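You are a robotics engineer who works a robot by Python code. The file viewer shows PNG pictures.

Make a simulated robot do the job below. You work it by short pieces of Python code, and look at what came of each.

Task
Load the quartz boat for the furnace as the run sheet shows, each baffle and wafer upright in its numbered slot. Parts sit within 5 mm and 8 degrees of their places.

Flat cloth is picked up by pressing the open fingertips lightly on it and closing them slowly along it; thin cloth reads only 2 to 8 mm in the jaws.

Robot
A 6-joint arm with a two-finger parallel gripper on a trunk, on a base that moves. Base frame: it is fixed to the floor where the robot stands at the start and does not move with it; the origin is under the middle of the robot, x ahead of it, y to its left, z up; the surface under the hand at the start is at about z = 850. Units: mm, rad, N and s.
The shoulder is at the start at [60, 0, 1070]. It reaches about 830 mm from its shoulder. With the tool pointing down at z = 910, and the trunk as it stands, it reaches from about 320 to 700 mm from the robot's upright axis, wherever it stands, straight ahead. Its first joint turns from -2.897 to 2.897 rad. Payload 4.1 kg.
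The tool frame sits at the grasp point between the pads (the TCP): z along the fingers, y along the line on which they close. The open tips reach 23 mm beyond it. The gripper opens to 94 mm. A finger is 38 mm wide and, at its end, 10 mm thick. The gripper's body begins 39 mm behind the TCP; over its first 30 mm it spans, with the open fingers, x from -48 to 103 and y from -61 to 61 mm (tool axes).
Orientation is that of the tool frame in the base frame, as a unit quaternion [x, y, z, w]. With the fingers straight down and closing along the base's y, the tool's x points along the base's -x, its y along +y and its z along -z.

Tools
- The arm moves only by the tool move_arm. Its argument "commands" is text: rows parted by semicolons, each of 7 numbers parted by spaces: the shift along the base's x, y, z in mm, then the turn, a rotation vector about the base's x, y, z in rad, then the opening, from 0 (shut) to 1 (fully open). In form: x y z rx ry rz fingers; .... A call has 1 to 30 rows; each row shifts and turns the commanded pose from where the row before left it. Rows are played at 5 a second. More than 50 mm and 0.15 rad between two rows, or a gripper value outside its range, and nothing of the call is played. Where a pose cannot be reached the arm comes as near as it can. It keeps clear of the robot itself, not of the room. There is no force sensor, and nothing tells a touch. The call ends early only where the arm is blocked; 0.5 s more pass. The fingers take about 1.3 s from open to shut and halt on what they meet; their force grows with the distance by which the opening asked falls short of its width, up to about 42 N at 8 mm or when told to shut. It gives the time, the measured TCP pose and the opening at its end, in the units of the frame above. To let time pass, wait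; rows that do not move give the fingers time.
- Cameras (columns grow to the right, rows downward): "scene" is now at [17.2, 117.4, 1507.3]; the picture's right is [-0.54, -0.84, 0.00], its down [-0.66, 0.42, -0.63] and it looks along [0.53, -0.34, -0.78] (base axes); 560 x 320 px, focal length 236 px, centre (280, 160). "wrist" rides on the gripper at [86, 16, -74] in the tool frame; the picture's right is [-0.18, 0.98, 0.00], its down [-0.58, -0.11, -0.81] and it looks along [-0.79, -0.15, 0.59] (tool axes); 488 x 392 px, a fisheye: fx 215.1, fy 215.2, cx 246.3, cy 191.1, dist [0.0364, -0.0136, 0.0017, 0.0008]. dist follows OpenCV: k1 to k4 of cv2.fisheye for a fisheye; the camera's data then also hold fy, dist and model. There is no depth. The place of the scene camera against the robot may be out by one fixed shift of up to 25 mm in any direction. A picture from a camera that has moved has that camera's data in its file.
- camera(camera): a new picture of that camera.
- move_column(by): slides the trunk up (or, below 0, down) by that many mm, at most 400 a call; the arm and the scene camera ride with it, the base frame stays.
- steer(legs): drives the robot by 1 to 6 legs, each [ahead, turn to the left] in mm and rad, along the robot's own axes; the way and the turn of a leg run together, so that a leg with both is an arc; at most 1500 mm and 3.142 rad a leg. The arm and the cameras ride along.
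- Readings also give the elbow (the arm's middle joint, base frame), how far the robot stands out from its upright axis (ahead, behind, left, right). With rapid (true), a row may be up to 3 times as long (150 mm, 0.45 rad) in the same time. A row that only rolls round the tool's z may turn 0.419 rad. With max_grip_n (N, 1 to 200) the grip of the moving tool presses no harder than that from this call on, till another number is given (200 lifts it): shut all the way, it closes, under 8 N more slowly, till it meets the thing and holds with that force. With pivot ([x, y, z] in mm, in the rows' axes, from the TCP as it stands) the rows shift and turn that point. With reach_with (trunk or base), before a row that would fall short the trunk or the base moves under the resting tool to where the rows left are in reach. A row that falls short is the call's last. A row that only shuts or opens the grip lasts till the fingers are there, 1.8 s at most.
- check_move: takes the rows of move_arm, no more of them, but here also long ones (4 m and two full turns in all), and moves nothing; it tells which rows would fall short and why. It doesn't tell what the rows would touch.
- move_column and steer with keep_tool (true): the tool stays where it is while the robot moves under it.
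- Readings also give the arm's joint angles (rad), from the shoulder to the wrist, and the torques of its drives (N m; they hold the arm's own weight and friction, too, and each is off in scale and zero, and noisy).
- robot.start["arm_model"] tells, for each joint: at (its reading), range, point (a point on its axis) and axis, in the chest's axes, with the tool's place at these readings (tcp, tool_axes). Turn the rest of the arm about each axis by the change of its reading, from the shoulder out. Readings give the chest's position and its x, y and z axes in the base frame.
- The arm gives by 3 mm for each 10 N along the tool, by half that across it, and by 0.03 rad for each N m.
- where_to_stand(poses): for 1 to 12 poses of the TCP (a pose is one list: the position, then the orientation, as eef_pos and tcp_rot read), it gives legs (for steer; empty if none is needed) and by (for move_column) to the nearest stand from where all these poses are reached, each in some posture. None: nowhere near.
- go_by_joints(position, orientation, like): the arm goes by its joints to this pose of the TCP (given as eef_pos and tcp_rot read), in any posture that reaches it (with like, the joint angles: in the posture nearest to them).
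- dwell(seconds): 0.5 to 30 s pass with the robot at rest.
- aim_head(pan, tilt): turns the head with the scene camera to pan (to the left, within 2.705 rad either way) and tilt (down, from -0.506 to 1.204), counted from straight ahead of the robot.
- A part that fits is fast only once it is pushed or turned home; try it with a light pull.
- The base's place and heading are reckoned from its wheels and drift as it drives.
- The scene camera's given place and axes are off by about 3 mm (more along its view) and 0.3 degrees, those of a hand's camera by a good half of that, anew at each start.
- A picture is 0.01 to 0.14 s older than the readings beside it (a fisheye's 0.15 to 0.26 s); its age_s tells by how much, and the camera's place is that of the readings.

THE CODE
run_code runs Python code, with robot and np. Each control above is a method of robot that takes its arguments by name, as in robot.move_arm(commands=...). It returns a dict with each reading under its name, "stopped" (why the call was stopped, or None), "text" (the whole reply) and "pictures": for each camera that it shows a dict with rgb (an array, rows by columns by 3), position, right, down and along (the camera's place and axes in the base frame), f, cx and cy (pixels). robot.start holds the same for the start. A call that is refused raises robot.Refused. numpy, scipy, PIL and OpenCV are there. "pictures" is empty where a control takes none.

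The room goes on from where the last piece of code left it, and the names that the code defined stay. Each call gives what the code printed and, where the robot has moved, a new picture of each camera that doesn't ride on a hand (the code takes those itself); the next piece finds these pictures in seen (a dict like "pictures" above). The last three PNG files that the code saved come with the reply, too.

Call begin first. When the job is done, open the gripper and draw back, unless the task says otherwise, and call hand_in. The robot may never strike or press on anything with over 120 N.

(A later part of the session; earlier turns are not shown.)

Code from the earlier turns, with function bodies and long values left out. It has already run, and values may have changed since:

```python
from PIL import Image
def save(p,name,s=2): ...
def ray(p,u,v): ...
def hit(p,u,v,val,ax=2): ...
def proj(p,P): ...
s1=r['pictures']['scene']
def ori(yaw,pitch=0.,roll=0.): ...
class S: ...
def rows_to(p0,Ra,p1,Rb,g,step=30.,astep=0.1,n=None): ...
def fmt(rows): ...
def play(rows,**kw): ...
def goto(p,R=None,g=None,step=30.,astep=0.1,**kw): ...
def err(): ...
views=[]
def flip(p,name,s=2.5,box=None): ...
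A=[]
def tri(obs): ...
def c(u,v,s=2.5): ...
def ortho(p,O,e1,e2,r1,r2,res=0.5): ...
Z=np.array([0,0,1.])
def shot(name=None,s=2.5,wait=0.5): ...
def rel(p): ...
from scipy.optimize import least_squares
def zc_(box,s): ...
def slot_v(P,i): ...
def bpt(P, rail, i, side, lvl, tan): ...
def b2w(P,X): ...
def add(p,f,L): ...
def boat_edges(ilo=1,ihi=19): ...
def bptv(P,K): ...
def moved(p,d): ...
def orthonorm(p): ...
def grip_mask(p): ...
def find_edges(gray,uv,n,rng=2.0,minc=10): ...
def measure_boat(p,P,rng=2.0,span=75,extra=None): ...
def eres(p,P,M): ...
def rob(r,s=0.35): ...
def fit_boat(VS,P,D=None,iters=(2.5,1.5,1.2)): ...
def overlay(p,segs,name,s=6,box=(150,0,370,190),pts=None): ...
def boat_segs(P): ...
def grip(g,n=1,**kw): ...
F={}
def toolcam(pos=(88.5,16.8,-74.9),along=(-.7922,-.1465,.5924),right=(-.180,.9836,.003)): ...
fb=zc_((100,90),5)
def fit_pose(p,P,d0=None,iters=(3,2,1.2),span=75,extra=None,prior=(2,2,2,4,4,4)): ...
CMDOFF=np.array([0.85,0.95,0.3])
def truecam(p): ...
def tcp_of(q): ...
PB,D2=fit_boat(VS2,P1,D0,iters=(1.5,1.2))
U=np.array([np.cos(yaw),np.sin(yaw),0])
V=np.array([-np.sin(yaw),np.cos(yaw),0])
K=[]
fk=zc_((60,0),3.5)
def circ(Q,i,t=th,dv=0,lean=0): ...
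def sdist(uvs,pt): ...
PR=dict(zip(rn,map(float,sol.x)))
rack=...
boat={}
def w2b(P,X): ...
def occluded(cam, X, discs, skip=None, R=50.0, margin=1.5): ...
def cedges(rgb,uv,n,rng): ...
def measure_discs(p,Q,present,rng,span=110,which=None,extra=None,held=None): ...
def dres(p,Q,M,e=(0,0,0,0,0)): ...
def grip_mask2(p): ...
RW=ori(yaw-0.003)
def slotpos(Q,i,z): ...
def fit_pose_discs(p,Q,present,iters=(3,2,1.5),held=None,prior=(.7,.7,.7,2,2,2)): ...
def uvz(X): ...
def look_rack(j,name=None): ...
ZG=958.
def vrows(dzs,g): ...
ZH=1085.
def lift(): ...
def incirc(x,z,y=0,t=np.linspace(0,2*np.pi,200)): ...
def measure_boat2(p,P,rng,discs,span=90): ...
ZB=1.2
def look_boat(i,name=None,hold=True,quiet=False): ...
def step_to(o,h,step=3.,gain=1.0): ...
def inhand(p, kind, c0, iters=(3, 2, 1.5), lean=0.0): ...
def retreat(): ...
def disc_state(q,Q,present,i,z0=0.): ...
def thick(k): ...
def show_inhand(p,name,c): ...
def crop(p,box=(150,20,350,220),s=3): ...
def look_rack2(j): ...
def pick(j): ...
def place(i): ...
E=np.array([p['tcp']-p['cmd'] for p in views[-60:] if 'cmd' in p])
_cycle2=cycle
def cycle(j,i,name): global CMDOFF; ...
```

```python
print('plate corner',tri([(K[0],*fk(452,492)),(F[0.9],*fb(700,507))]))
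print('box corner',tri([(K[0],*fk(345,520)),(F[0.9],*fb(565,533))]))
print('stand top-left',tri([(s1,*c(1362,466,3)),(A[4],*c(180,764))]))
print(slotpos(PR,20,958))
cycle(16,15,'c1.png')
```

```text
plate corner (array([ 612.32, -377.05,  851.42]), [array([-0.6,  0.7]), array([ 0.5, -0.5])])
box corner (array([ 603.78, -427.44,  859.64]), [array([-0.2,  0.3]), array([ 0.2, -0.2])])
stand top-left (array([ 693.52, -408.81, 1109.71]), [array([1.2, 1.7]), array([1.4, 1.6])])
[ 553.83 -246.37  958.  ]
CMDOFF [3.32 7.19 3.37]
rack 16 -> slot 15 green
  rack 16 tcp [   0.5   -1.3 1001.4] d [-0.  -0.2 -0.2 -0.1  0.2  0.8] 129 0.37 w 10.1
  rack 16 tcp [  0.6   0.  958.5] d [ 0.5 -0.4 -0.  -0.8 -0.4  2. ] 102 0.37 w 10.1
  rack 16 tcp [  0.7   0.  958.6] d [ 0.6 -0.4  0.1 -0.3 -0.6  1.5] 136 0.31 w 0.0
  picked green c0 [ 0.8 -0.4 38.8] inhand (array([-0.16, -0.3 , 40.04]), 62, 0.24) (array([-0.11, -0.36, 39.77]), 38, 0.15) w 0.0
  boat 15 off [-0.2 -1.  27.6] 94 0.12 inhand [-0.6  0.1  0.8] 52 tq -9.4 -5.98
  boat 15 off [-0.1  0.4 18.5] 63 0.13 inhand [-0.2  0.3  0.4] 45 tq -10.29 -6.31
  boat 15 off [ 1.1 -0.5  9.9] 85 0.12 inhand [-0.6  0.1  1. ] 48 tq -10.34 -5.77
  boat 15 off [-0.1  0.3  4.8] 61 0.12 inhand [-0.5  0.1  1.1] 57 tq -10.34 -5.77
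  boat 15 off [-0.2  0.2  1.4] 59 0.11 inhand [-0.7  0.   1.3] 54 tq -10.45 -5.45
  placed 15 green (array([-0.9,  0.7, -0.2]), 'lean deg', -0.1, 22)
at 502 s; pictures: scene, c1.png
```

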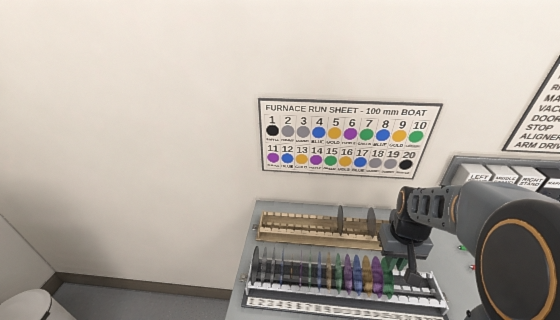

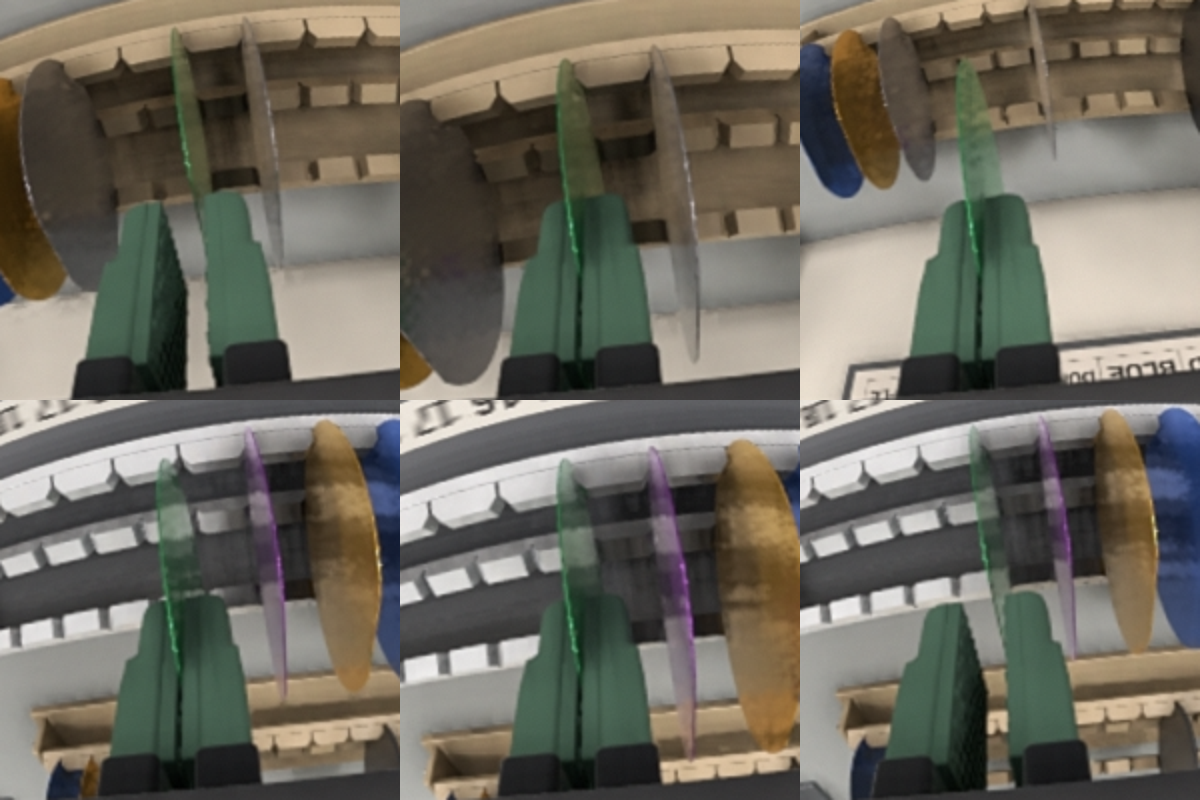

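```python
cycle(19,16,'c1.png'); cycle(20,17,'c2.png')
```

```text
CMDOFF [3.84 6.94 3.45]
rack 19 -> slot 16 gold
  rack 19 tcp [   0.2   -1.3 1002.4] d [-1.1 -0.9  0.7 -1.3  0.9 -0.2] 114 0.26 w 10.1
  rack 19 tcp [ -1.1   0.5 958.6] d [-0.8  0.4  0.6 -0.7  0.5 -0. ] 111 0.22 w 10.1
  rack 19 tcp [ -1.1   0.3 958.6] d [-0.8  0.3  0.6 -0.8  0.4  0.7] 127 0.25 w 0.0
  picked gold c0 [-1.1 -0.4 38.8] inhand (array([-1.82, -0.58, 40.67]), 61, 0.27) (array([-1.96, -0.74, 40.73]), 63, 0.16) w 0.0
  boat 16 off [ 2.8  0.8 28.3] 72 0.13 inhand [-0.5 -0.2  1.2] 51 tq -10.68 -6.16
  boat 16 off [ 0.3 -0.6 17.7] 89 0.12 inhand [-0.6 -0.2  1.7] 56 tq -10.04 -5.91
  boat 16 off [-0.6  0.3 11.2] 62 0.11 inhand [0.8 0.4 0.2] 56 tq -10.77 -6.05
  boat 16 off [-0.4  0.2  4.6] 59 0.1 inhand [-0.2 -0.   1.2] 59 tq -9.98 -5.52
  boat 16 off [-0.4  0.2  2.5] 61 0.09 inhand [-0.6 -0.2  1.7] 58 tq -10.5 -5.92
  boat 16 off [-0.2 -0.5  1.2] 84 0.13 inhand [-0.4 -0.1  1.5] 63 tq -10.08 -5.73
  placed 16 gold (array([-1.2,  0.2, -0.3]), 'lean deg', -0.3, 29)
CMDOFF [4.69 8.06 4.35]
rack 20 -> slot 17 blue
  rack 20 tcp [  -0.7   -1.3 1002.4] d [-0.7 -0.1  0.4  0.4  0.6  0.7] 66 0.15 w 10.0
  rack 20 tcp [ -0.5   0.2 957.9] d [-0.6  0.2  0.  -0.2  0.6  0.4] 88 0.14 w 10.0
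  rack 20 tcp [ -0.5   0.1 958. ] d [-0.7  0.1  0.1 -0.1  0.6  0.5] 87 0.15 w 0.0
  picked blue c0 [-0.5 -0.4 38.2] inhand (array([-1.62, -0.74, 40.73]), 73, 0.37) (array([-1.33, -0.67, 40.88]), 73, 0.38) w 0.0
  boat 17 off [ 0.9  0.  28.9] 74 0.12 inhand [-0.3 -0.1  1.1] 56 tq -10.56 -6.14
  boat 17 off [-0.1 -0.  18. ] 68 0.15 inhand [-0.3 -0.1  1.4] 51 tq -10.89 -6.37
  boat 17 off [-0.1 -0.2 10.5] 56 0.09 inhand [0.1 0.1 0.9] 54 tq -10.33 -5.99
  boat 17 off [-0.5  0.5  4.5] 62 0.12 inhand [-0.3 -0.1  1.4] 58 tq -10.91 -5.72
  boat 17 off [ 0.4 -0.3  1.8] 62 0.11 inhand [-0.3 -0.1  1.3] 59 tq -10.77 -5.85
  placed 17 blue (array([-1. ,  0.3, -0.3]), 'lean deg', -0.3, 25)
at 556 s; pictures: scene, c1.png, c2.png
```

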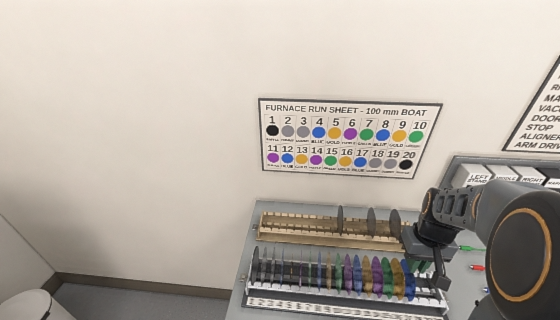

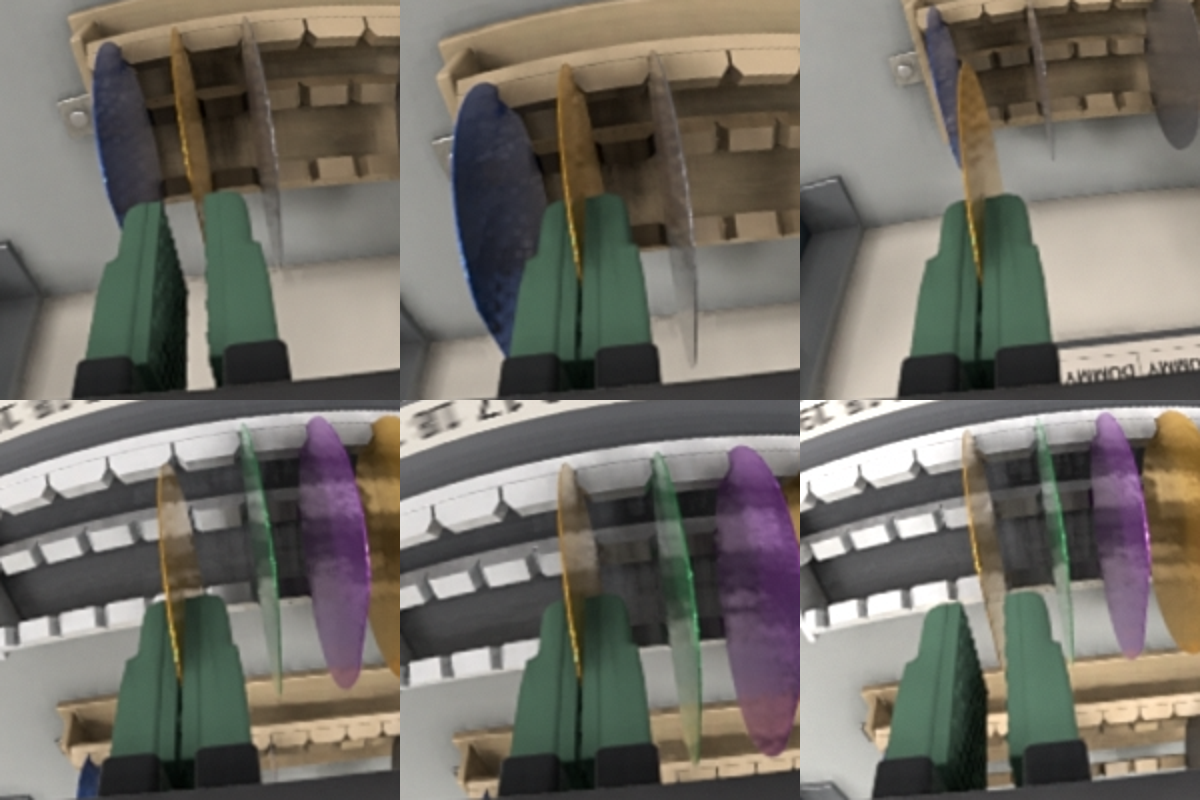

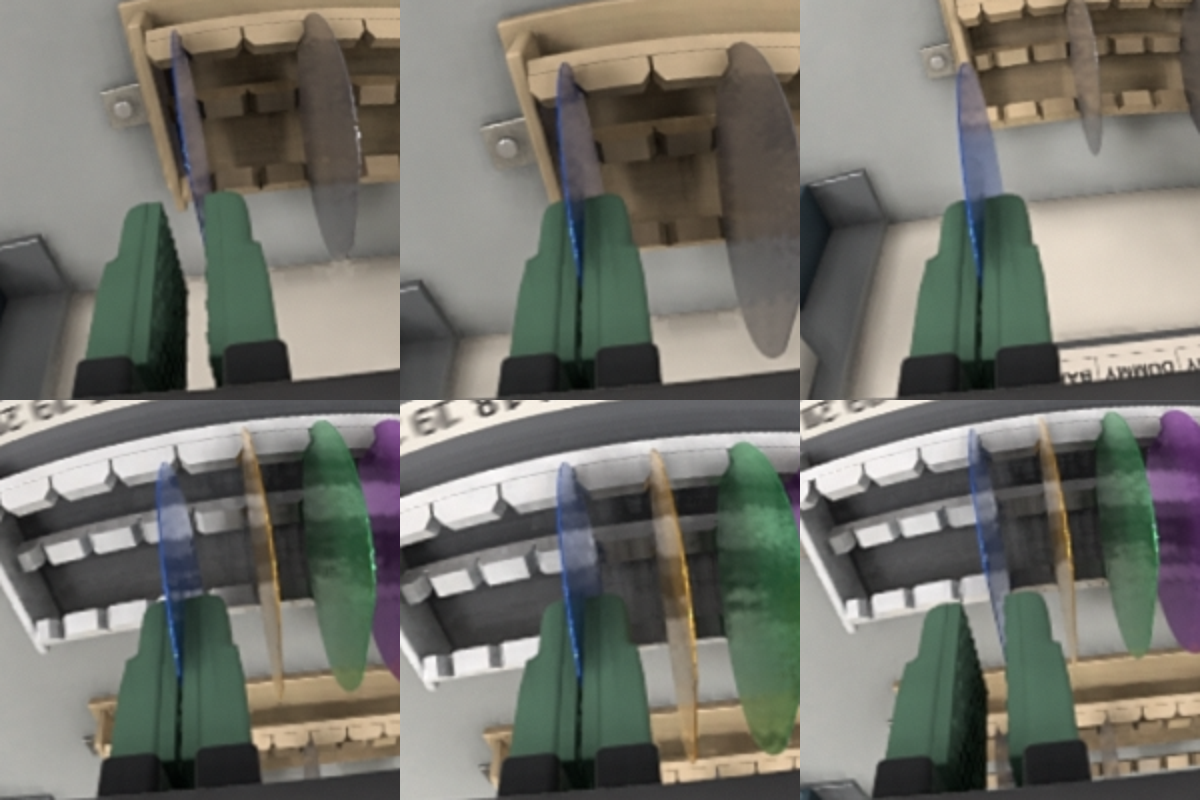

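```python
cycle(18,18,'c1.png')
```

```text
CMDOFF [4.89 8.52 4.77]
rack 18 -> slot 18 dummy
  rack 18 tcp [  -0.9   -0.5 1002.1] d [-0.9  0.   0.3  0.   0.9  0. ] 66 0.15 w 10.1
  rack 18 tcp [ -0.1  -0.7 957.9] d [-0.8 -0.1  0.4 -0.3  0.5 -0. ] 54 0.15 w 10.1
  rack 18 tcp [ -0.1   0.3 957.9] d [-1.1  0.2  0.4 -0.1  0.7  0.2] 57 0.14 w 10.1
  rack 18 tcp [ -0.1   0.2 957.6] d [-1.1  0.1  0.4 -0.3  0.8  0.4] 56 0.15 w 0.7
  picked dummy c0 [-0.1 -0.4 37.8] inhand (array([-0.7 , -0.56, 38.8 ]), 50, 0.31) (array([ 1.17,  0.62, 39.17]), 18, 0.1) w 0.7
  boat 18 off [-0.1 -0.2 28.3] 47 0.12 inhand [ 0.8 -1.6  0.4] 15 tq -11.04 -6.31
Traceback (most recent call last):
  File "code32", line 10, in cycle
    _cycle(j,i,name)
    ~~~~~~^^^^^^^^^^
  File "code28", line 65, in cycle
    pics=pick(j); pics+=place(i); LOG[i]=pics
                        ~~~~~^^^
  File "code28", line 44, in place
    o,q=lk(); pics=[q]; assert abs(o[1])<3
        ~~^^
  File "code28", line 42, in lk
    assert h[1]>15 and abs(dh[0]*.95+dh[2]*.3)<1.5 and abs(dh[1])<1.2,'disc moved in hand'
           ^^^^^^^^^^^^^^^^^^^^^^^^^^^^^^^^^^^^^^^^^^^^^^^^^^^^^^^^^^
AssertionError: disc moved in hand
at 576 s; pictures: scene
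```

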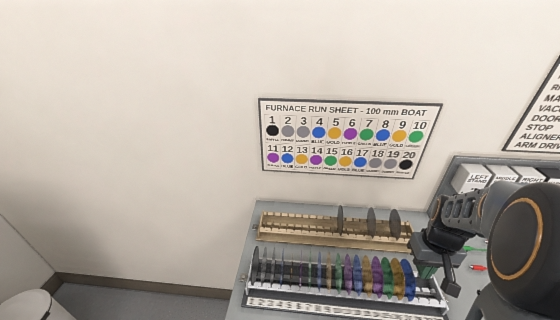

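```python
ims=[crop(p,s=3,box=(170,20,330,220)) for p in views[-6:]]
Image.fromarray(np.vstack([np.hstack(ims[:3]),np.hstack(ims[3:])])).save('c1.png')
print([p['width'] for p in views[-8:]]); print(S.last['text'])
r=robot.camera(camera='scene'); flip(r['pictures']['scene'],'s.png',6,(230,170,480,320))
```

```text
[0.0, 10.1, 10.1, 10.1, 10.1, 0.7, 0.7, 0.7]
time: 576.2
eef_pos: [376.1, -176.2, 984.9]
tcp_rot: [0.053, 0.999, 0.0, 0.0]
width: 0.7
joint angles: [0.511, 0.187, 0.0, 2.149, 0.0, 0.805, -0.407]
joint torques: [0.09, -11.04, -0.05, -6.31, 0.06, 0.0, -0.04]
elbow: [142.8, -44.7, 1371.2]
trunk travel left (down, up): [-500.0, 90.0]
robot x, y, heading: [3.5, 0.6, 0.008]
stands out: [431.0, 255.0, 276.0, 268.0]
chest position: [1.2, 0.2, 1070.7]
chest axes: [[1.0, 0.0, 0.0], [0.0, 1.0, 0.0], [0.0, 0.0, 1.0]]
head pan, tilt: [-0.002, 0.599]
at 576 s; pictures: c1.png, s.png
```

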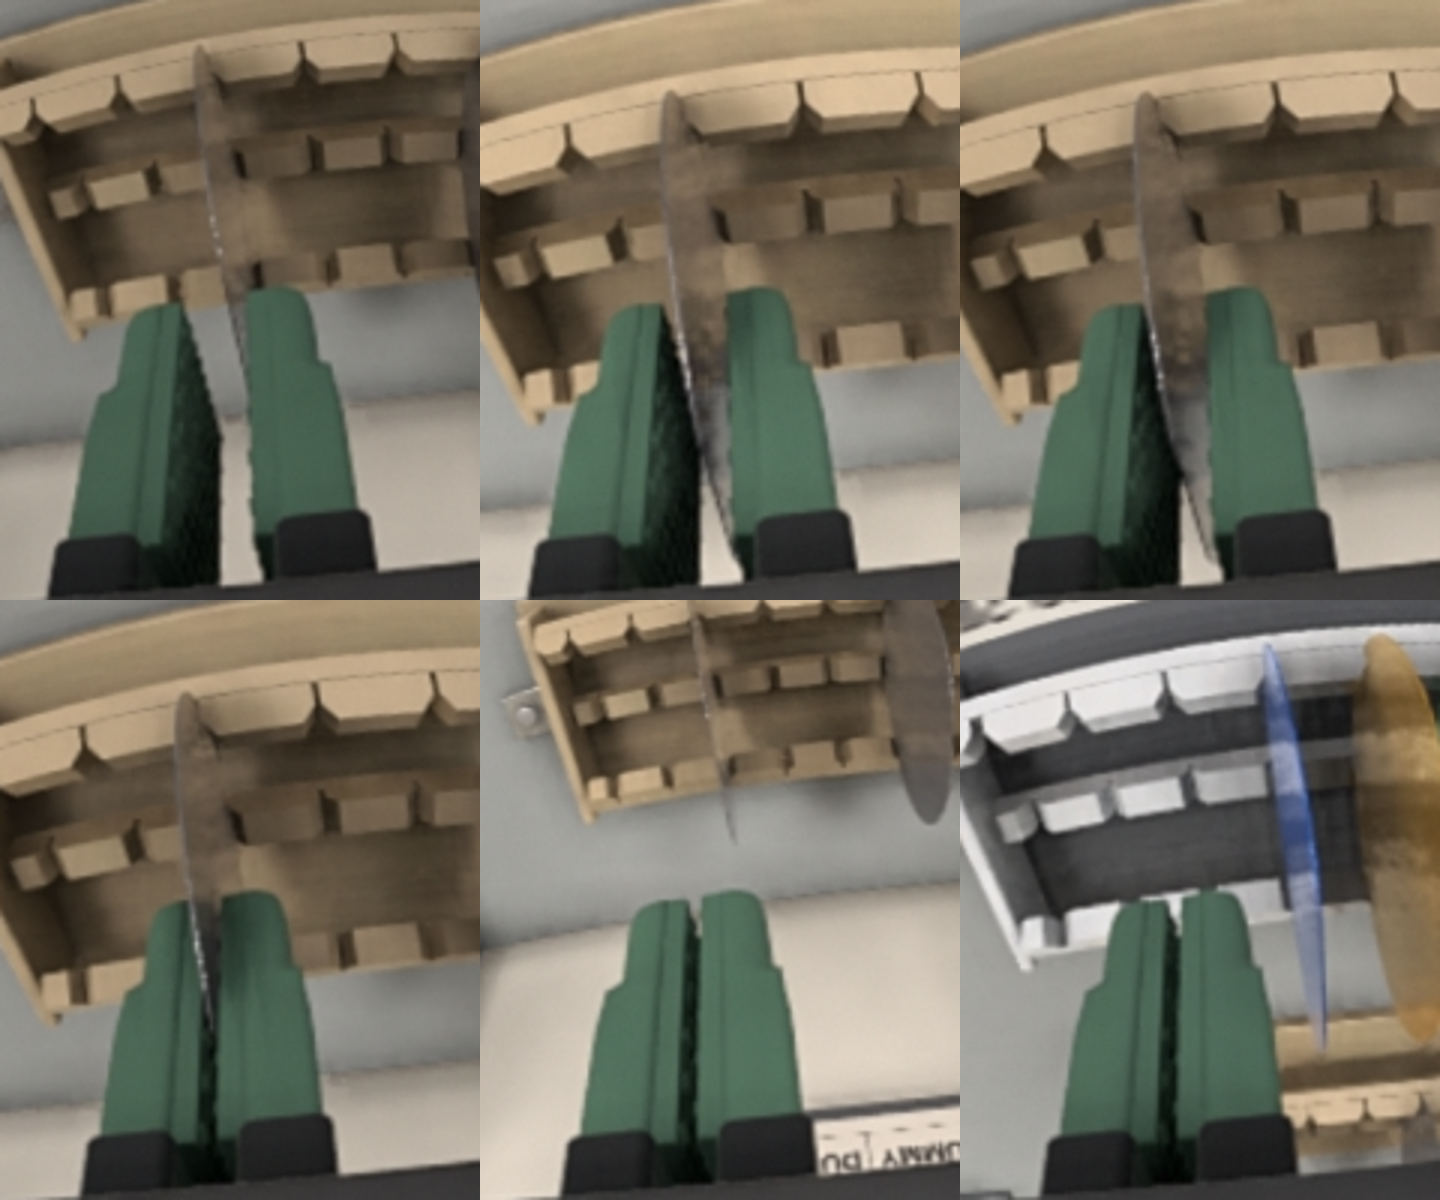

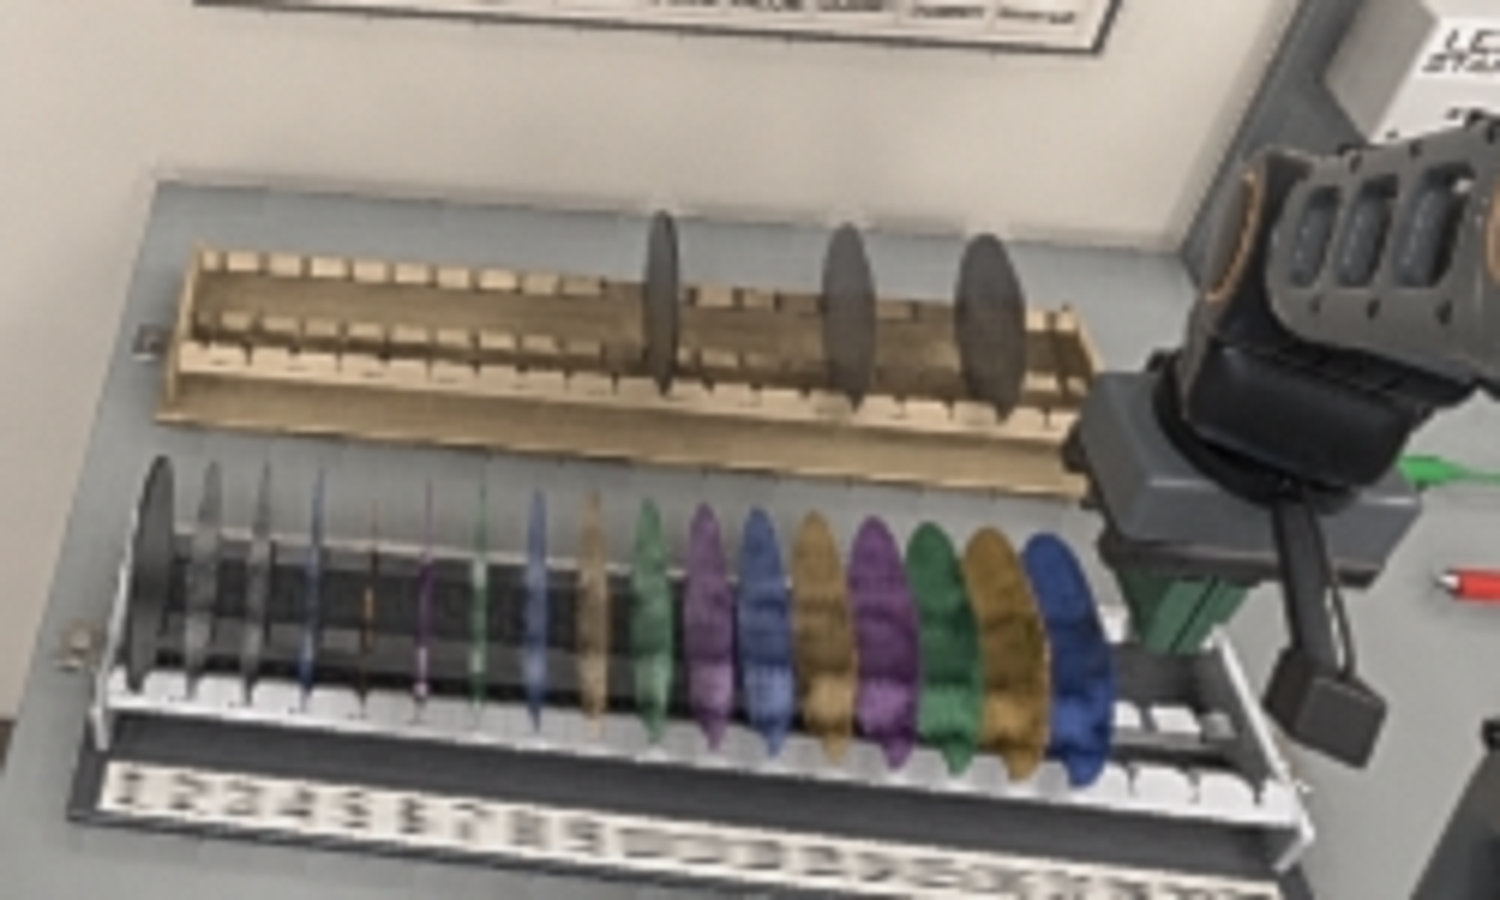

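```python
rack[18]='dummy'; S.held=None
goto(S.p+Z*45,step=10); grip(0.2); grip(0.10); S.last=robot.dwell(seconds=0.5); print(S.last['width'])
def pick_a(j,force=20):
    global CMDOFF
    CMDOFF=np.mean([p['tcp']-p['cmd'] for p in views[-11:]],0)
    assert 8.5<S.last['width']<11.5 and S.last['eef_pos'][2]>999
    goto(S.p*[1,1,0]+Z*1025)
    goto(slotpos(PR,j,1025)-CMDOFF,RW); goto(slotpos(PR,j,1002)-CMDOFF-V*0.2,step=10)
    o,q=look_rack2(j); assert abs(o[1])<3
    pics=[q]
    t=S.p-V*o[1]*0.8-U*o[0]*0.7; goto(t); t=t.copy(); t[2]+=ZG-o[2]; goto(t,step=6)
    for k in range(4):
        o,q=look_rack2(j)
        if abs(o[1]-0.2)<0.55: break
        goto(S.p-V*(o[1]-0.2)*0.7)
    assert abs(o[1])<1.2
    r=grip(0.0,max_grip_n=force)
    o,q=look_rack2(j); pics.append(q)
    t,R=tcp_of(q); c0=R.inv().apply(slotpos(PR,j,PR['zc'])-t); c0[1]=-0.4 if rack[j]!='baffle' else -0.2
    S.inh=c0+[-0.2,0,0.2]; h0=inhand(q,rack[j],c0)
    play(vrows([1,2,2,3],0.)); p=truecam(shot()); pics.append(p); print('c0',c0,h0,inhand(p,rack[j],c0),p['width'])
    Image.fromarray(np.hstack([crop(p,s=3,box=(170,20,330,220)) for p in pics])).save('c1.png')
    return pics
pics=pick_a(18)
```

```text
10.6
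  rack 18 tcp [  -1.5   -1.1 1003.1] d [-1.9 -1.2  0.3 -1.3  2.3  0.5] 65 0.28 w 10.6
  rack 18 tcp [ -0.6   0.4 957.7] d [-0.8  0.6  0.8  0.2  0.2  0.7] 55 0.12 w 10.6
  rack 18 tcp [ -0.5   0.3 957.6] d [-0.8  0.4  0.7  0.1  0.3  0.8] 57 0.16 w 0.1
c0 [-0.51 -0.4  37.87] (array([-1.  , -0.61, 39.06]), 51, 0.3) (array([-0.07, -0.01, 38.64]), 47, 0.4) 0.1
at 590 s; pictures: scene, c1.png
```

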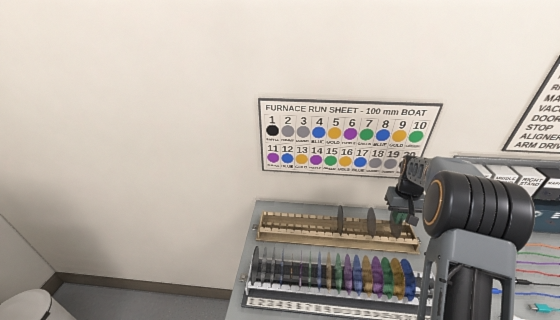

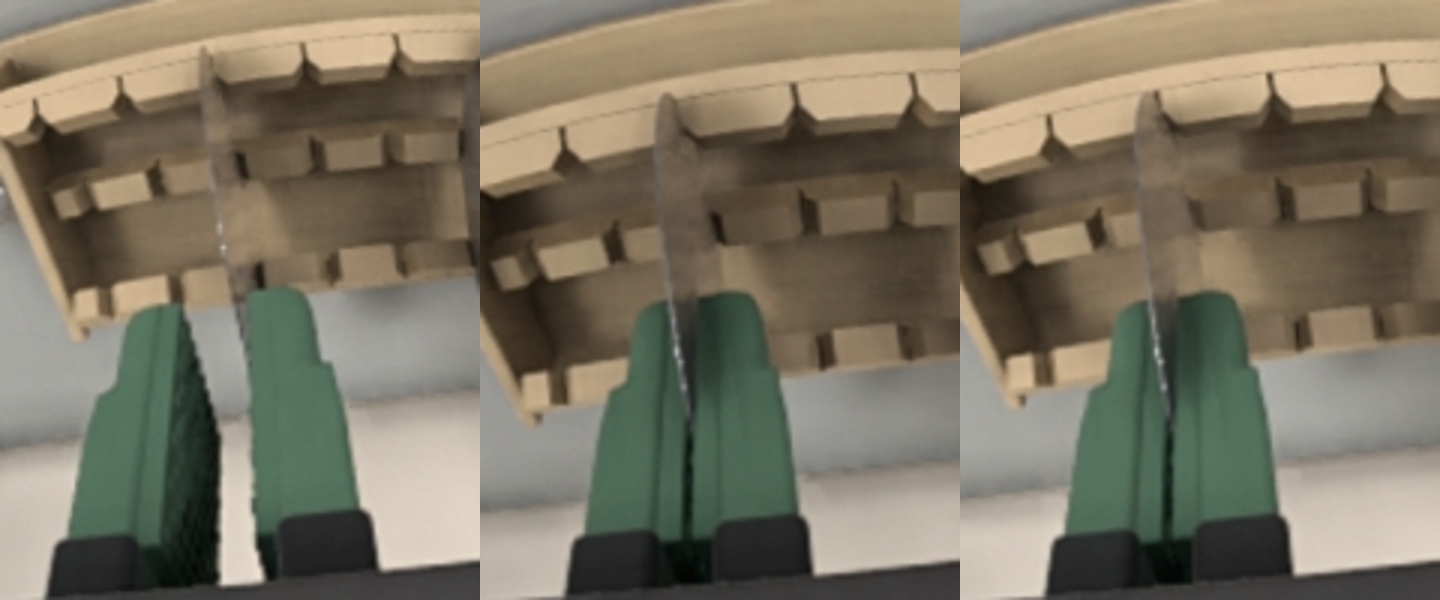

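```python
def pick_b(j,pics):
    dz=[3,4,5,6,8,10,12,14]; rest=ZH-S.p[2]-sum(dz); dz+=[rest/4]*4
    play(vrows(dz,0.)); S.held=rack.pop(j)
    p=truecam(shot()); pics[2]=p; h=inhand(p,S.held,S.inh); print('lifted',h); assert h[1]>22
    return pics
def sheet_of(pics,name):
    ims=[crop(p,s=2) for p in pics]
    Image.fromarray(np.vstack([np.hstack(ims[:3]),np.hstack(ims[3:])])).save(name)
pics=pick_b(18,pics); pics+=place(18); sheet_of(pics,'c1.png')
```

```text
lifted (array([-1.59, -0.72, 40.06]), 48, 0.44)
  boat 18 off [ 0.5  0.9 30.5] 46 0.16 inhand [-0.3 -0.2  1.6] 52 tq -10.67 -6.59
  boat 18 off [-0.3 -0.4 17.3] 37 0.14 inhand [-0.1 -0.2  1.3] 51 tq -11.22 -6.07
  boat 18 off [-0.3 -0.3 11.2] 35 0.08 inhand [0.5 0.2 1. ] 48 tq -10.96 -5.6
  boat 18 off [-0.2 -0.1  4.6] 33 0.11 inhand [ 0.  -0.1  1.3] 59 tq -11.16 -5.72
  boat 18 off [-0.2 -0.2  1.5] 35 0.11 inhand [-0.3 -0.2  1.9] 52 tq -10.52 -4.31
  placed 18 dummy (array([-1. ,  0.6, -0.3]), 'lean deg', -0.0, 22)
at 607 s; pictures: scene, c1.png
```

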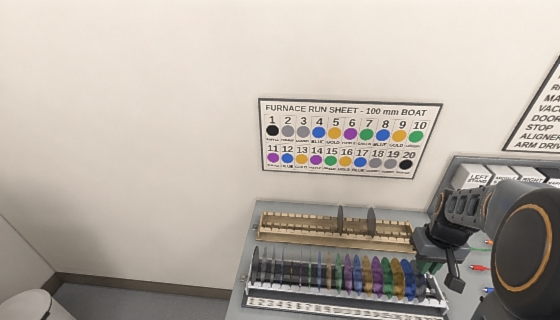

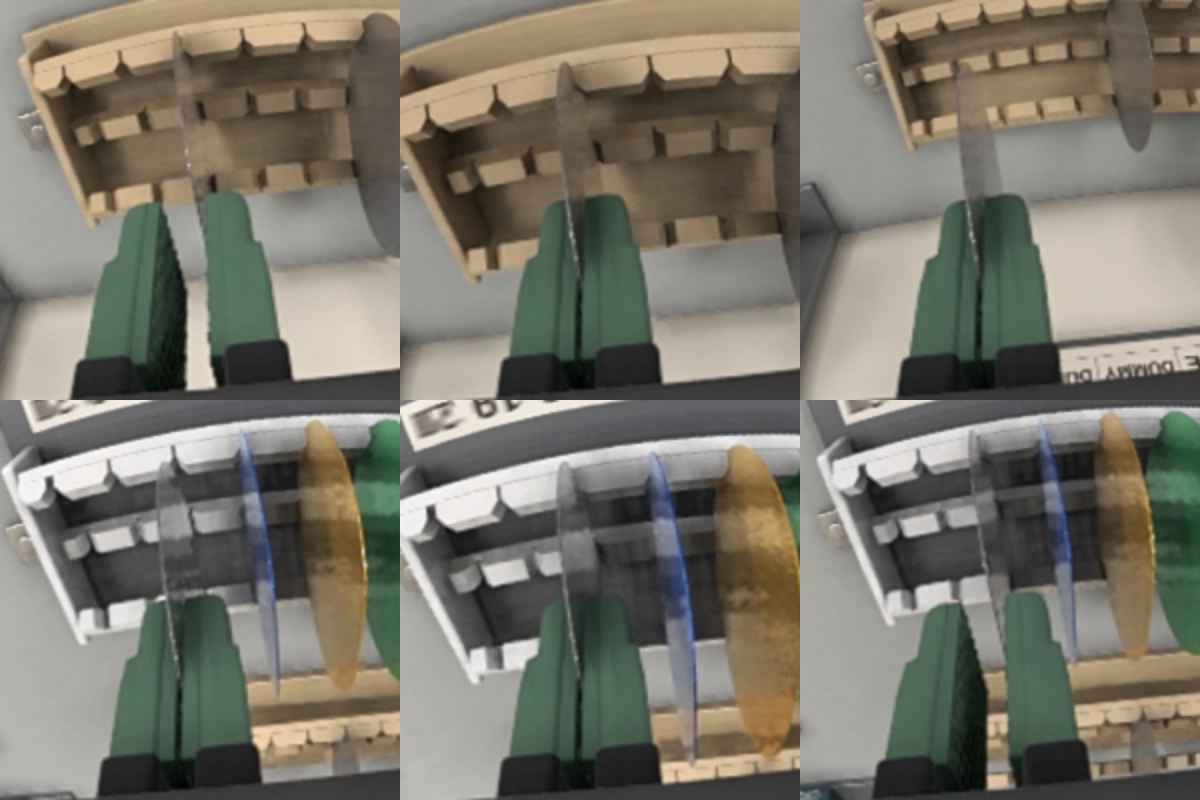

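```python
def look_boat(i,name=None,hold=True,quiet=False):
    p=truecam(shot()); d=np.zeros(6); prior=np.array([1,1,1,2,2,2.])
    QB=dict(PB); QB['R']=50.; QB['zc']+=ZB
    for rng in(3.5,2.5,1.5,1.2):
        q=moved(p,d); t,R=tcp_of(q)
        discs=[(k,0,(10.5-k)*PB['pitch'],ZB) for k in boat]
        hc=w2b(PB,t+R.apply(S.inh))
        if hold: discs.append(('h',*hc))
        M=measure_boat2(q,PB,rng,discs)
        M2=measure_discs(q,QB,boat,max(rng,2),span=80,which=[k for k in boat if k!=i],held=tuple(hc-[0,0,ZB]) if hold else None)
        d=least_squares(lambda x:np.r_[rob(eres(moved(p,x),PB,M),0.35*max(1,rng-1)),0.25*rob(dres(moved(p,x),QB,M2),0.8),x/prior],d,max_nfev=30).x
    q=moved(p,d); t,R=tcp_of(q); e=float(np.median(abs(eres(q,PB,M))))
    o=w2b(PB,t+R.apply(S.inh))-[0.4,(10.5-i)*PB['pitch'],ZB+0.4]
    print('    d',d.round(1),'teeth pts',len(M['f']),'rim pts',len(M2['i']))
    if name:
        segs=[]
        if hold: segs=[t+R.apply(incirc(S.inh[0],S.inh[2],S.inh[1]))]
        for rail in(-1,0,1):
            for sd in(-1,1): segs.append(b2w(PB,bptv(PB,[(rail,i,sd,l,-1) for l in(0,1,2)])))
        overlay(q,segs,name,5,(130,10,380,210),pts=M['uv'])
    return o,q,len(M['f'])+(len(M2['i'])//6 if len(M['f'])>7 else 0),e
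print(S.last['width'])
pics=pick_a(15)
```

```text
10.0
  rack 15 tcp [  -1.8   -0.1 1002.6] d [-1.   0.4  0.3  0.7  1.1  0.8] 77 0.13 w 10.0
  rack 15 tcp [ -0.4   1.2 957.4] d [-0.8  0.3 -0.1  0.3  0.8  0.9] 64 0.13 w 10.0
  rack 15 tcp [ -0.2   0.2 957.4] d [-1.1  0.4 -0.2  0.5  1.1  1.2] 65 0.13 w 10.0
  rack 15 tcp [ -0.3   0.  957.5] d [-1.2  0.2 -0.   0.3  1.1  1.7] 64 0.13 w 0.5
c0 [-0.34 -0.4  37.69] (array([-0.83, -0.31, 38.75]), 47, 0.28) (array([ 0.1 ,  0.67, 39.22]), 50, 0.24) 0.5
at 618 s; pictures: scene, c1.png
```

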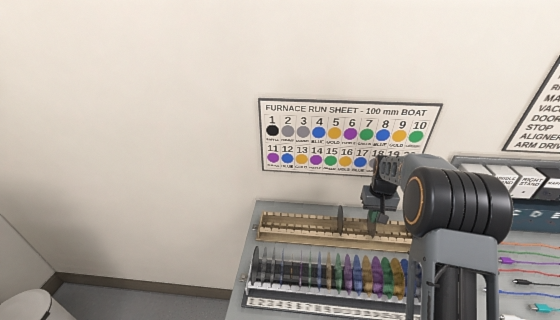

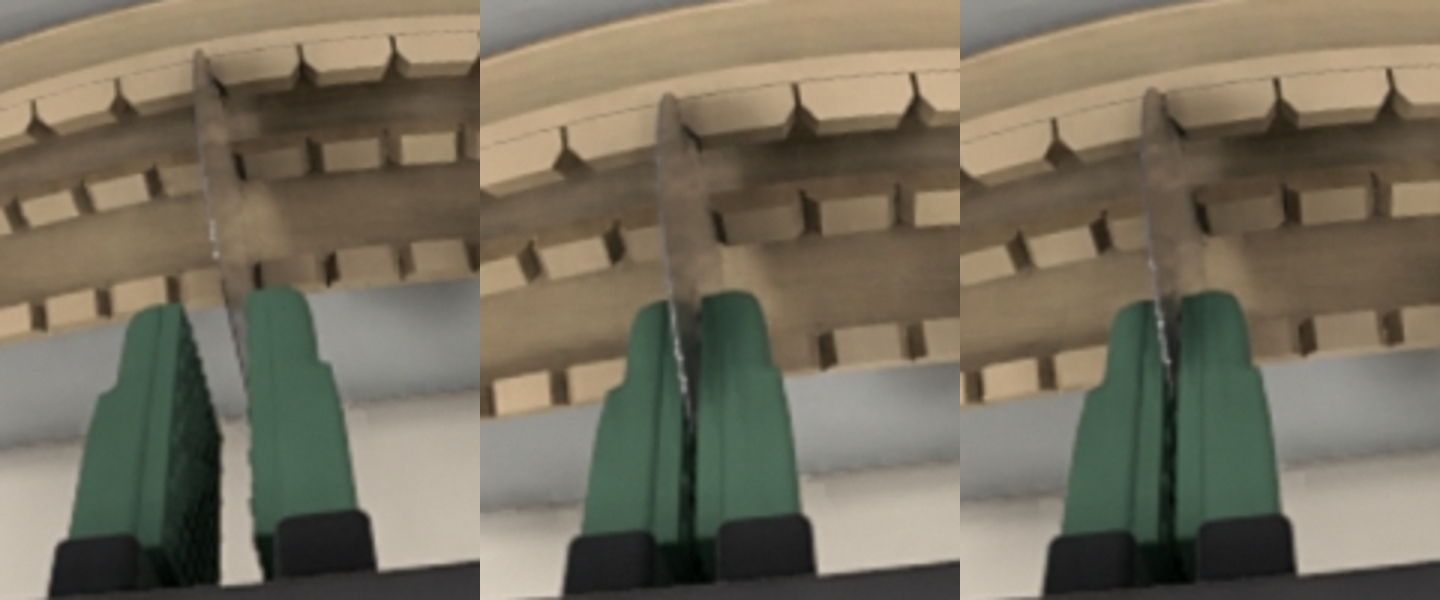

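```python
def regrip(j,pics,force=20):
    grip(0.10); S.last=robot.dwell(seconds=0.5)
    goto(S.p-Z*8,step=3)
    for attempt in range(4):
        for k in range(4):
            o,q=look_rack2(j)
            if abs(o[1]-0.1)<0.55: break
            goto(S.p-V*(o[1]-0.1)*0.7)
        assert abs(o[1])<1.2
        grip(0.0,max_grip_n=force); o,q=look_rack2(j)
        if q['width']<=0.25: break
        grip(0.10); S.last=robot.dwell(seconds=0.5)
    else: raise RuntimeError('no grip')
    pics=[pics[0],q]
    t,R=tcp_of(q); c0=R.inv().apply(slotpos(PR,j,PR['zc'])-t); c0[1]=-0.4
    S.inh=c0+[-0.2,0,0.2]; h0=inhand(q,rack[j],c0)
    play(vrows([1,2,2,3,4],0.)); p=truecam(shot()); pics.append(p); print('c0',c0,h0,inhand(p,rack[j],c0),p['width'])
    Image.fromarray(np.hstack([crop(p,s=4,box=(190,40,310,220)) for p in pics])).save('c1.png')
    return pics
pics=regrip(15,pics)
```

```text
rack 15 tcp [  0.2  -0.2 956.6] d [-0.   0.4 -0.4  0.4  0.3  0.1] 66 0.12 w 9.2
  rack 15 tcp [  0.2  -0.2 956.6] d [-0.   0.3 -0.4  0.3  0.3  0.5] 64 0.12 w 0.2
c0 [ 0.16 -0.4  36.86] (array([-0.39, -0.4 , 38.  ]), 53, 0.28) (array([-0.3 , -0.36, 37.42]), 46, 0.31) 0.2
at 624 s; pictures: scene, c1.png
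```

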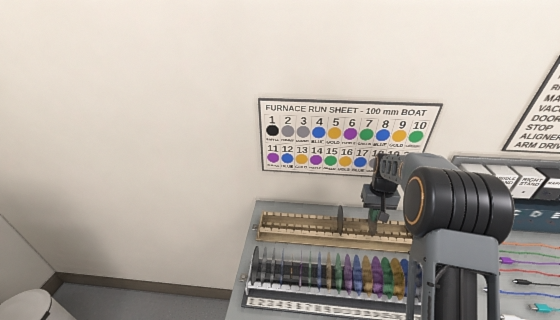

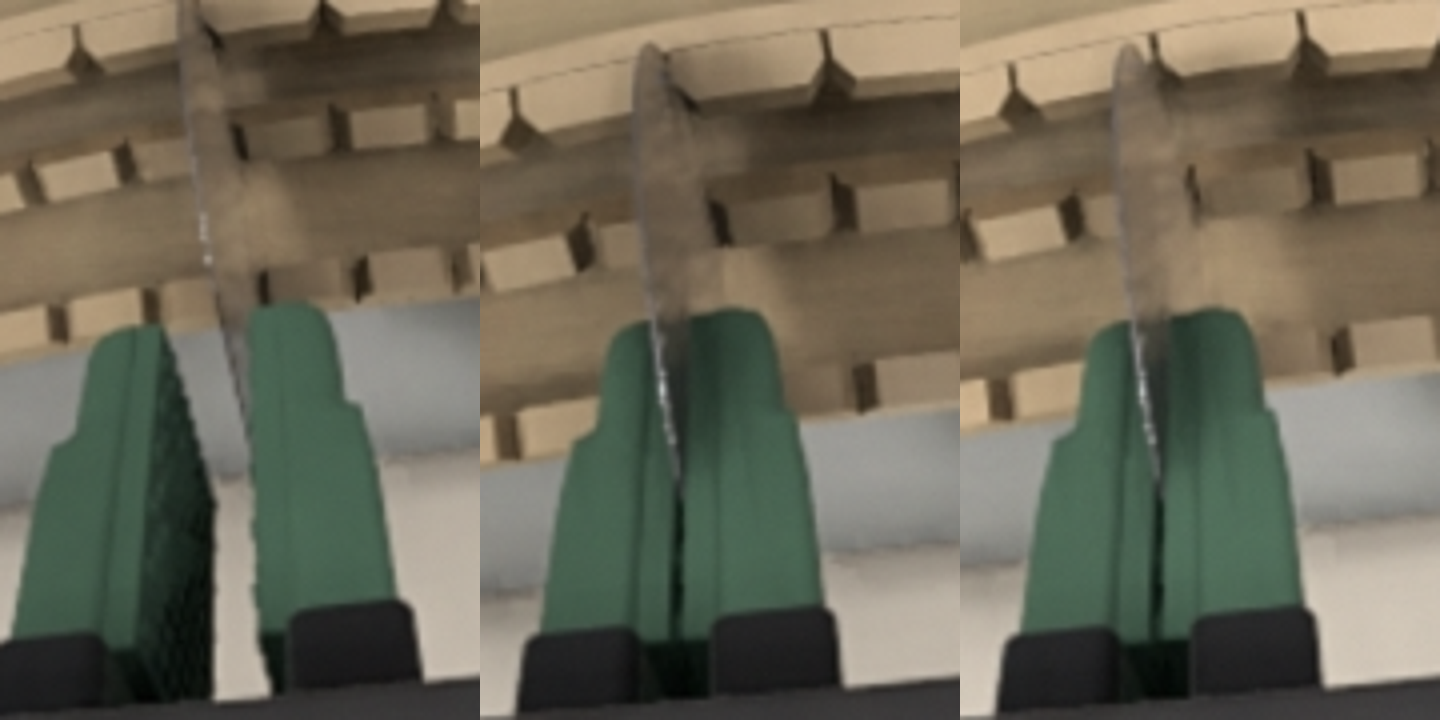

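```python
pics=pick_b(15,pics); pics+=place(19); sheet_of(pics,'c1.png')
```

```text
lifted (array([-0.83, -0.75, 39.51]), 52, 0.34)
    d [-0.2  0.   0.2  0.2 -0.2  0.9] teeth pts 27 rim pts 136
  boat 19 off [-1.1 -0.4 29.7] 49 0.14 inhand [-0.6 -0.1  1.5] 52 tq -11.81 -5.98
    d [-0.8  0.5  0.4  0.4  0.   0.4] teeth pts 22 rim pts 136
  boat 19 off [-0.2  0.7 18.3] 44 0.13 inhand [-0.4 -0.1  1.6] 48 tq -11.32 -5.82
    d [-0.9  0.9  0.9  0.7  0.1  0.7] teeth pts 19 rim pts 125
  boat 19 off [-0.8  0.2  8.4] 39 0.12 inhand [0.2 0.2 0.7] 55 tq -11.4 -5.96
    d [-1.  -0.3  0.8 -0.   0.5  1.6] teeth pts 22 rim pts 130
  boat 19 off [ 0.2 -0.3  5.9] 43 0.13 inhand [-0.1  0.1  1.5] 50 tq -11.56 -6.07
    d [-0.8 -0.1  0.2  0.1  0.3  0.6] teeth pts 20 rim pts 135
  boat 19 off [-0.3 -0.5  0.7] 42 0.09 inhand [-0.5 -0.1  1.8] 60 tq -11.66 -5.21
    d [-0.2 -0.4  0.1 -0.  -0.1  1. ] teeth pts 28 rim pts 136
  placed 19 dummy (array([-1.1,  0.2, -0.3]), 'lean deg', -0.5, 25)
at 642 s; pictures: scene, c1.png
```

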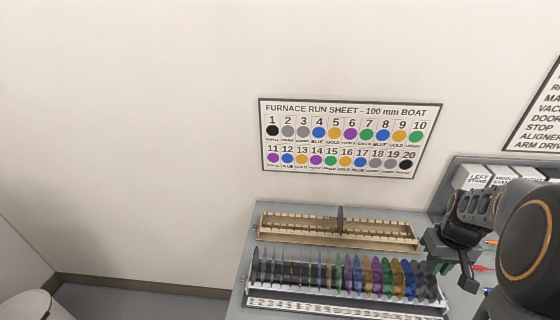

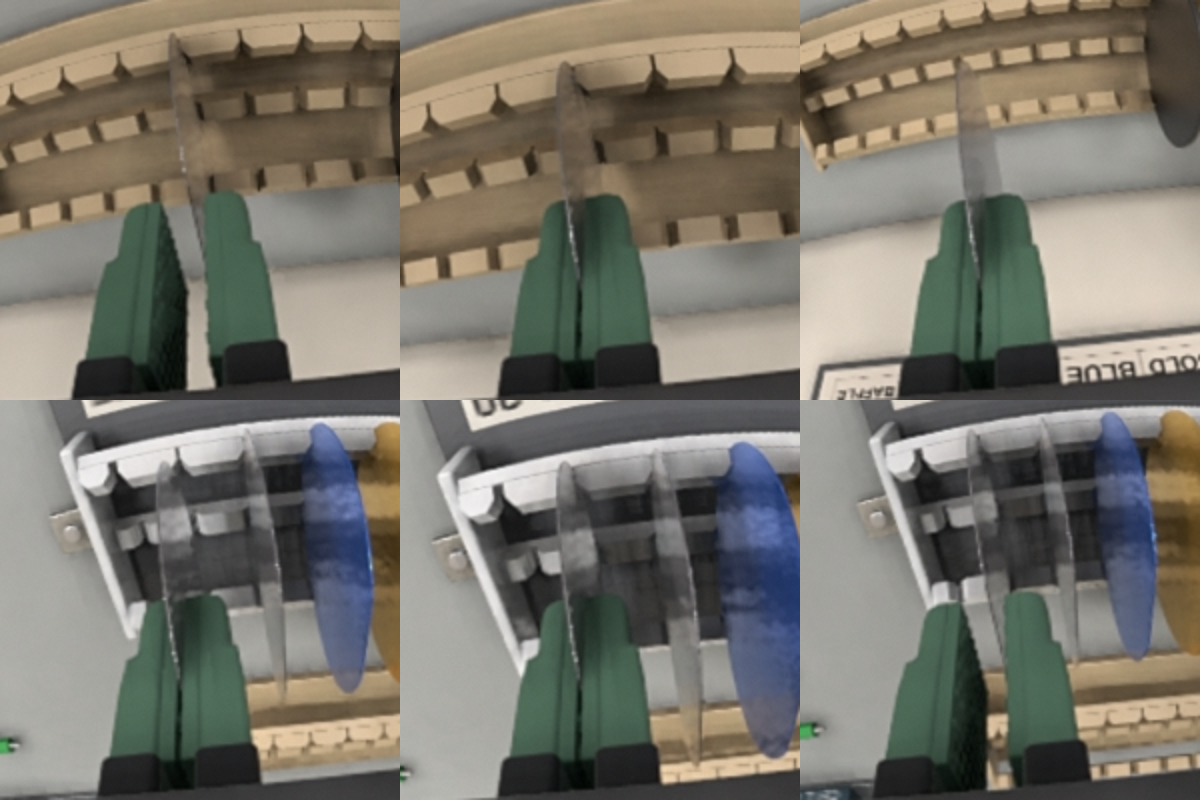

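```python
print(S.last['width'])
pics=pick_a(11,force=14)
```

```text
10.2
  rack 11 tcp [  -0.1   -0.8 1001.4] d [-0.4  0.6 -0.2  0.4  0.6  0.2] 25 0.25 w 10.2
  rack 11 tcp [ -0.    0.8 958.3] d [-0.3  0.1 -0.1 -0.   0.3  0.1] 16 0.12 w 10.2
  rack 11 tcp [  0.2  -0.2 958.2] d [-0.5 -0.  -0.2 -0.2  0.6  0. ] 17 0.16 w 10.2
  rack 11 tcp [ -0.2  -0.1 957.9] d [-0.5  0.6 -0.3  0.3  0.6  0.2] 15 0.23 w 2.7
c0 [-0.27 -0.2  38.1 ] (array([-0.61, -0.12, 37.75]), 62, 0.14) (array([-0.71, -0.15, 37.66]), 53, 0.1) 2.7
at 654 s; pictures: scene, c1.png
```

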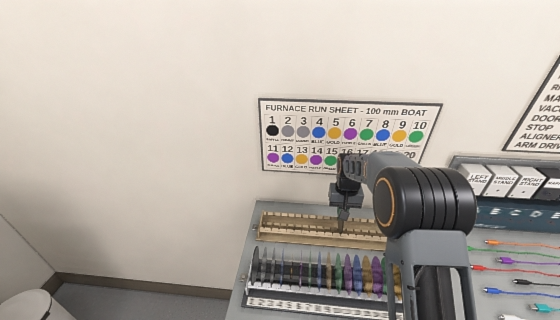

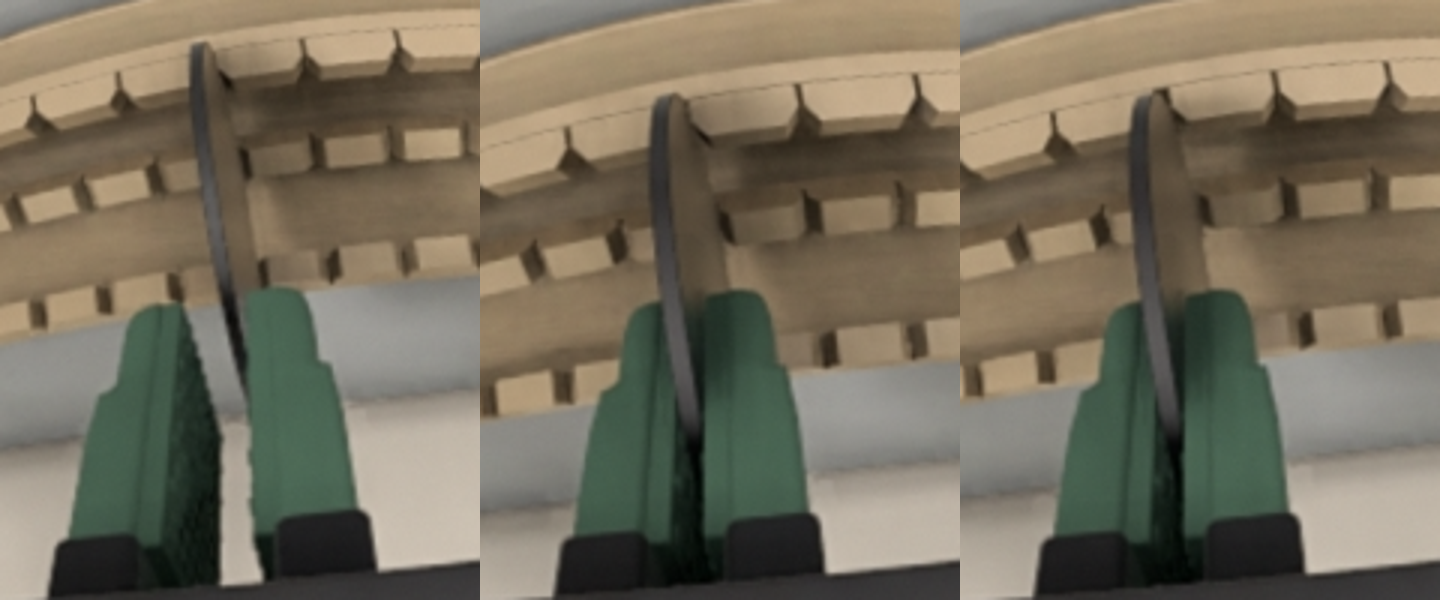

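```python
S.inh=np.array([-0.6,-0.15,37.9])
pics=pick_b(11,pics); pics+=place(20); sheet_of(pics,'c1.png')
```

```text
lifted (array([-1.06, -0.36, 39.28]), 66, 0.12)
    d [-0.6 -0.3  0.1 -0.3  0.1  0.6] teeth pts 23 rim pts 134
  boat 20 off [-0.2 -1.3 28.6] 45 0.16 inhand [-0.   0.1 -0.1] 60 tq -12.39 -6.6
    d [-0.1 -0.2  0.  -0.3 -0.3  0.1] teeth pts 19 rim pts 128
  boat 20 off [ 1.2  0.8 17.9] 40 0.09 inhand [-0.2 -0.1  0.4] 47 tq -11.74 -6.33
    d [ 0.2 -0.5 -0.1 -0.7  0.2  0.9] teeth pts 17 rim pts 129
  boat 20 off [-0.1 -0.3  9.2] 38 0.18 inhand [-0.3 -0.1  0.6] 50 tq -12.45 -6.34
    d [-0.2  0.7 -0.2  0.1  0.1  0.7] teeth pts 14 rim pts 114
  boat 20 off [-0.3  0.   5.1] 33 0.06 inhand [-0.2 -0.   0.5] 50 tq -12.16 -5.91
    d [ 0.1 -0.4  0.2 -0.7 -0.3  0.3] teeth pts 14 rim pts 123
  boat 20 off [-0.2  0.   1.2] 34 0.12 inhand [-0.2 -0.   0.5] 61 tq -12.36 -6.33
    d [-0.8 -0.8  0.3 -0.6  0.1  0.2] teeth pts 18 rim pts 133
  placed 20 baffle (array([-0.8,  0.7, -0.3]), 'lean deg', -0.2, 21)
at 672 s; pictures: scene, c1.png
```

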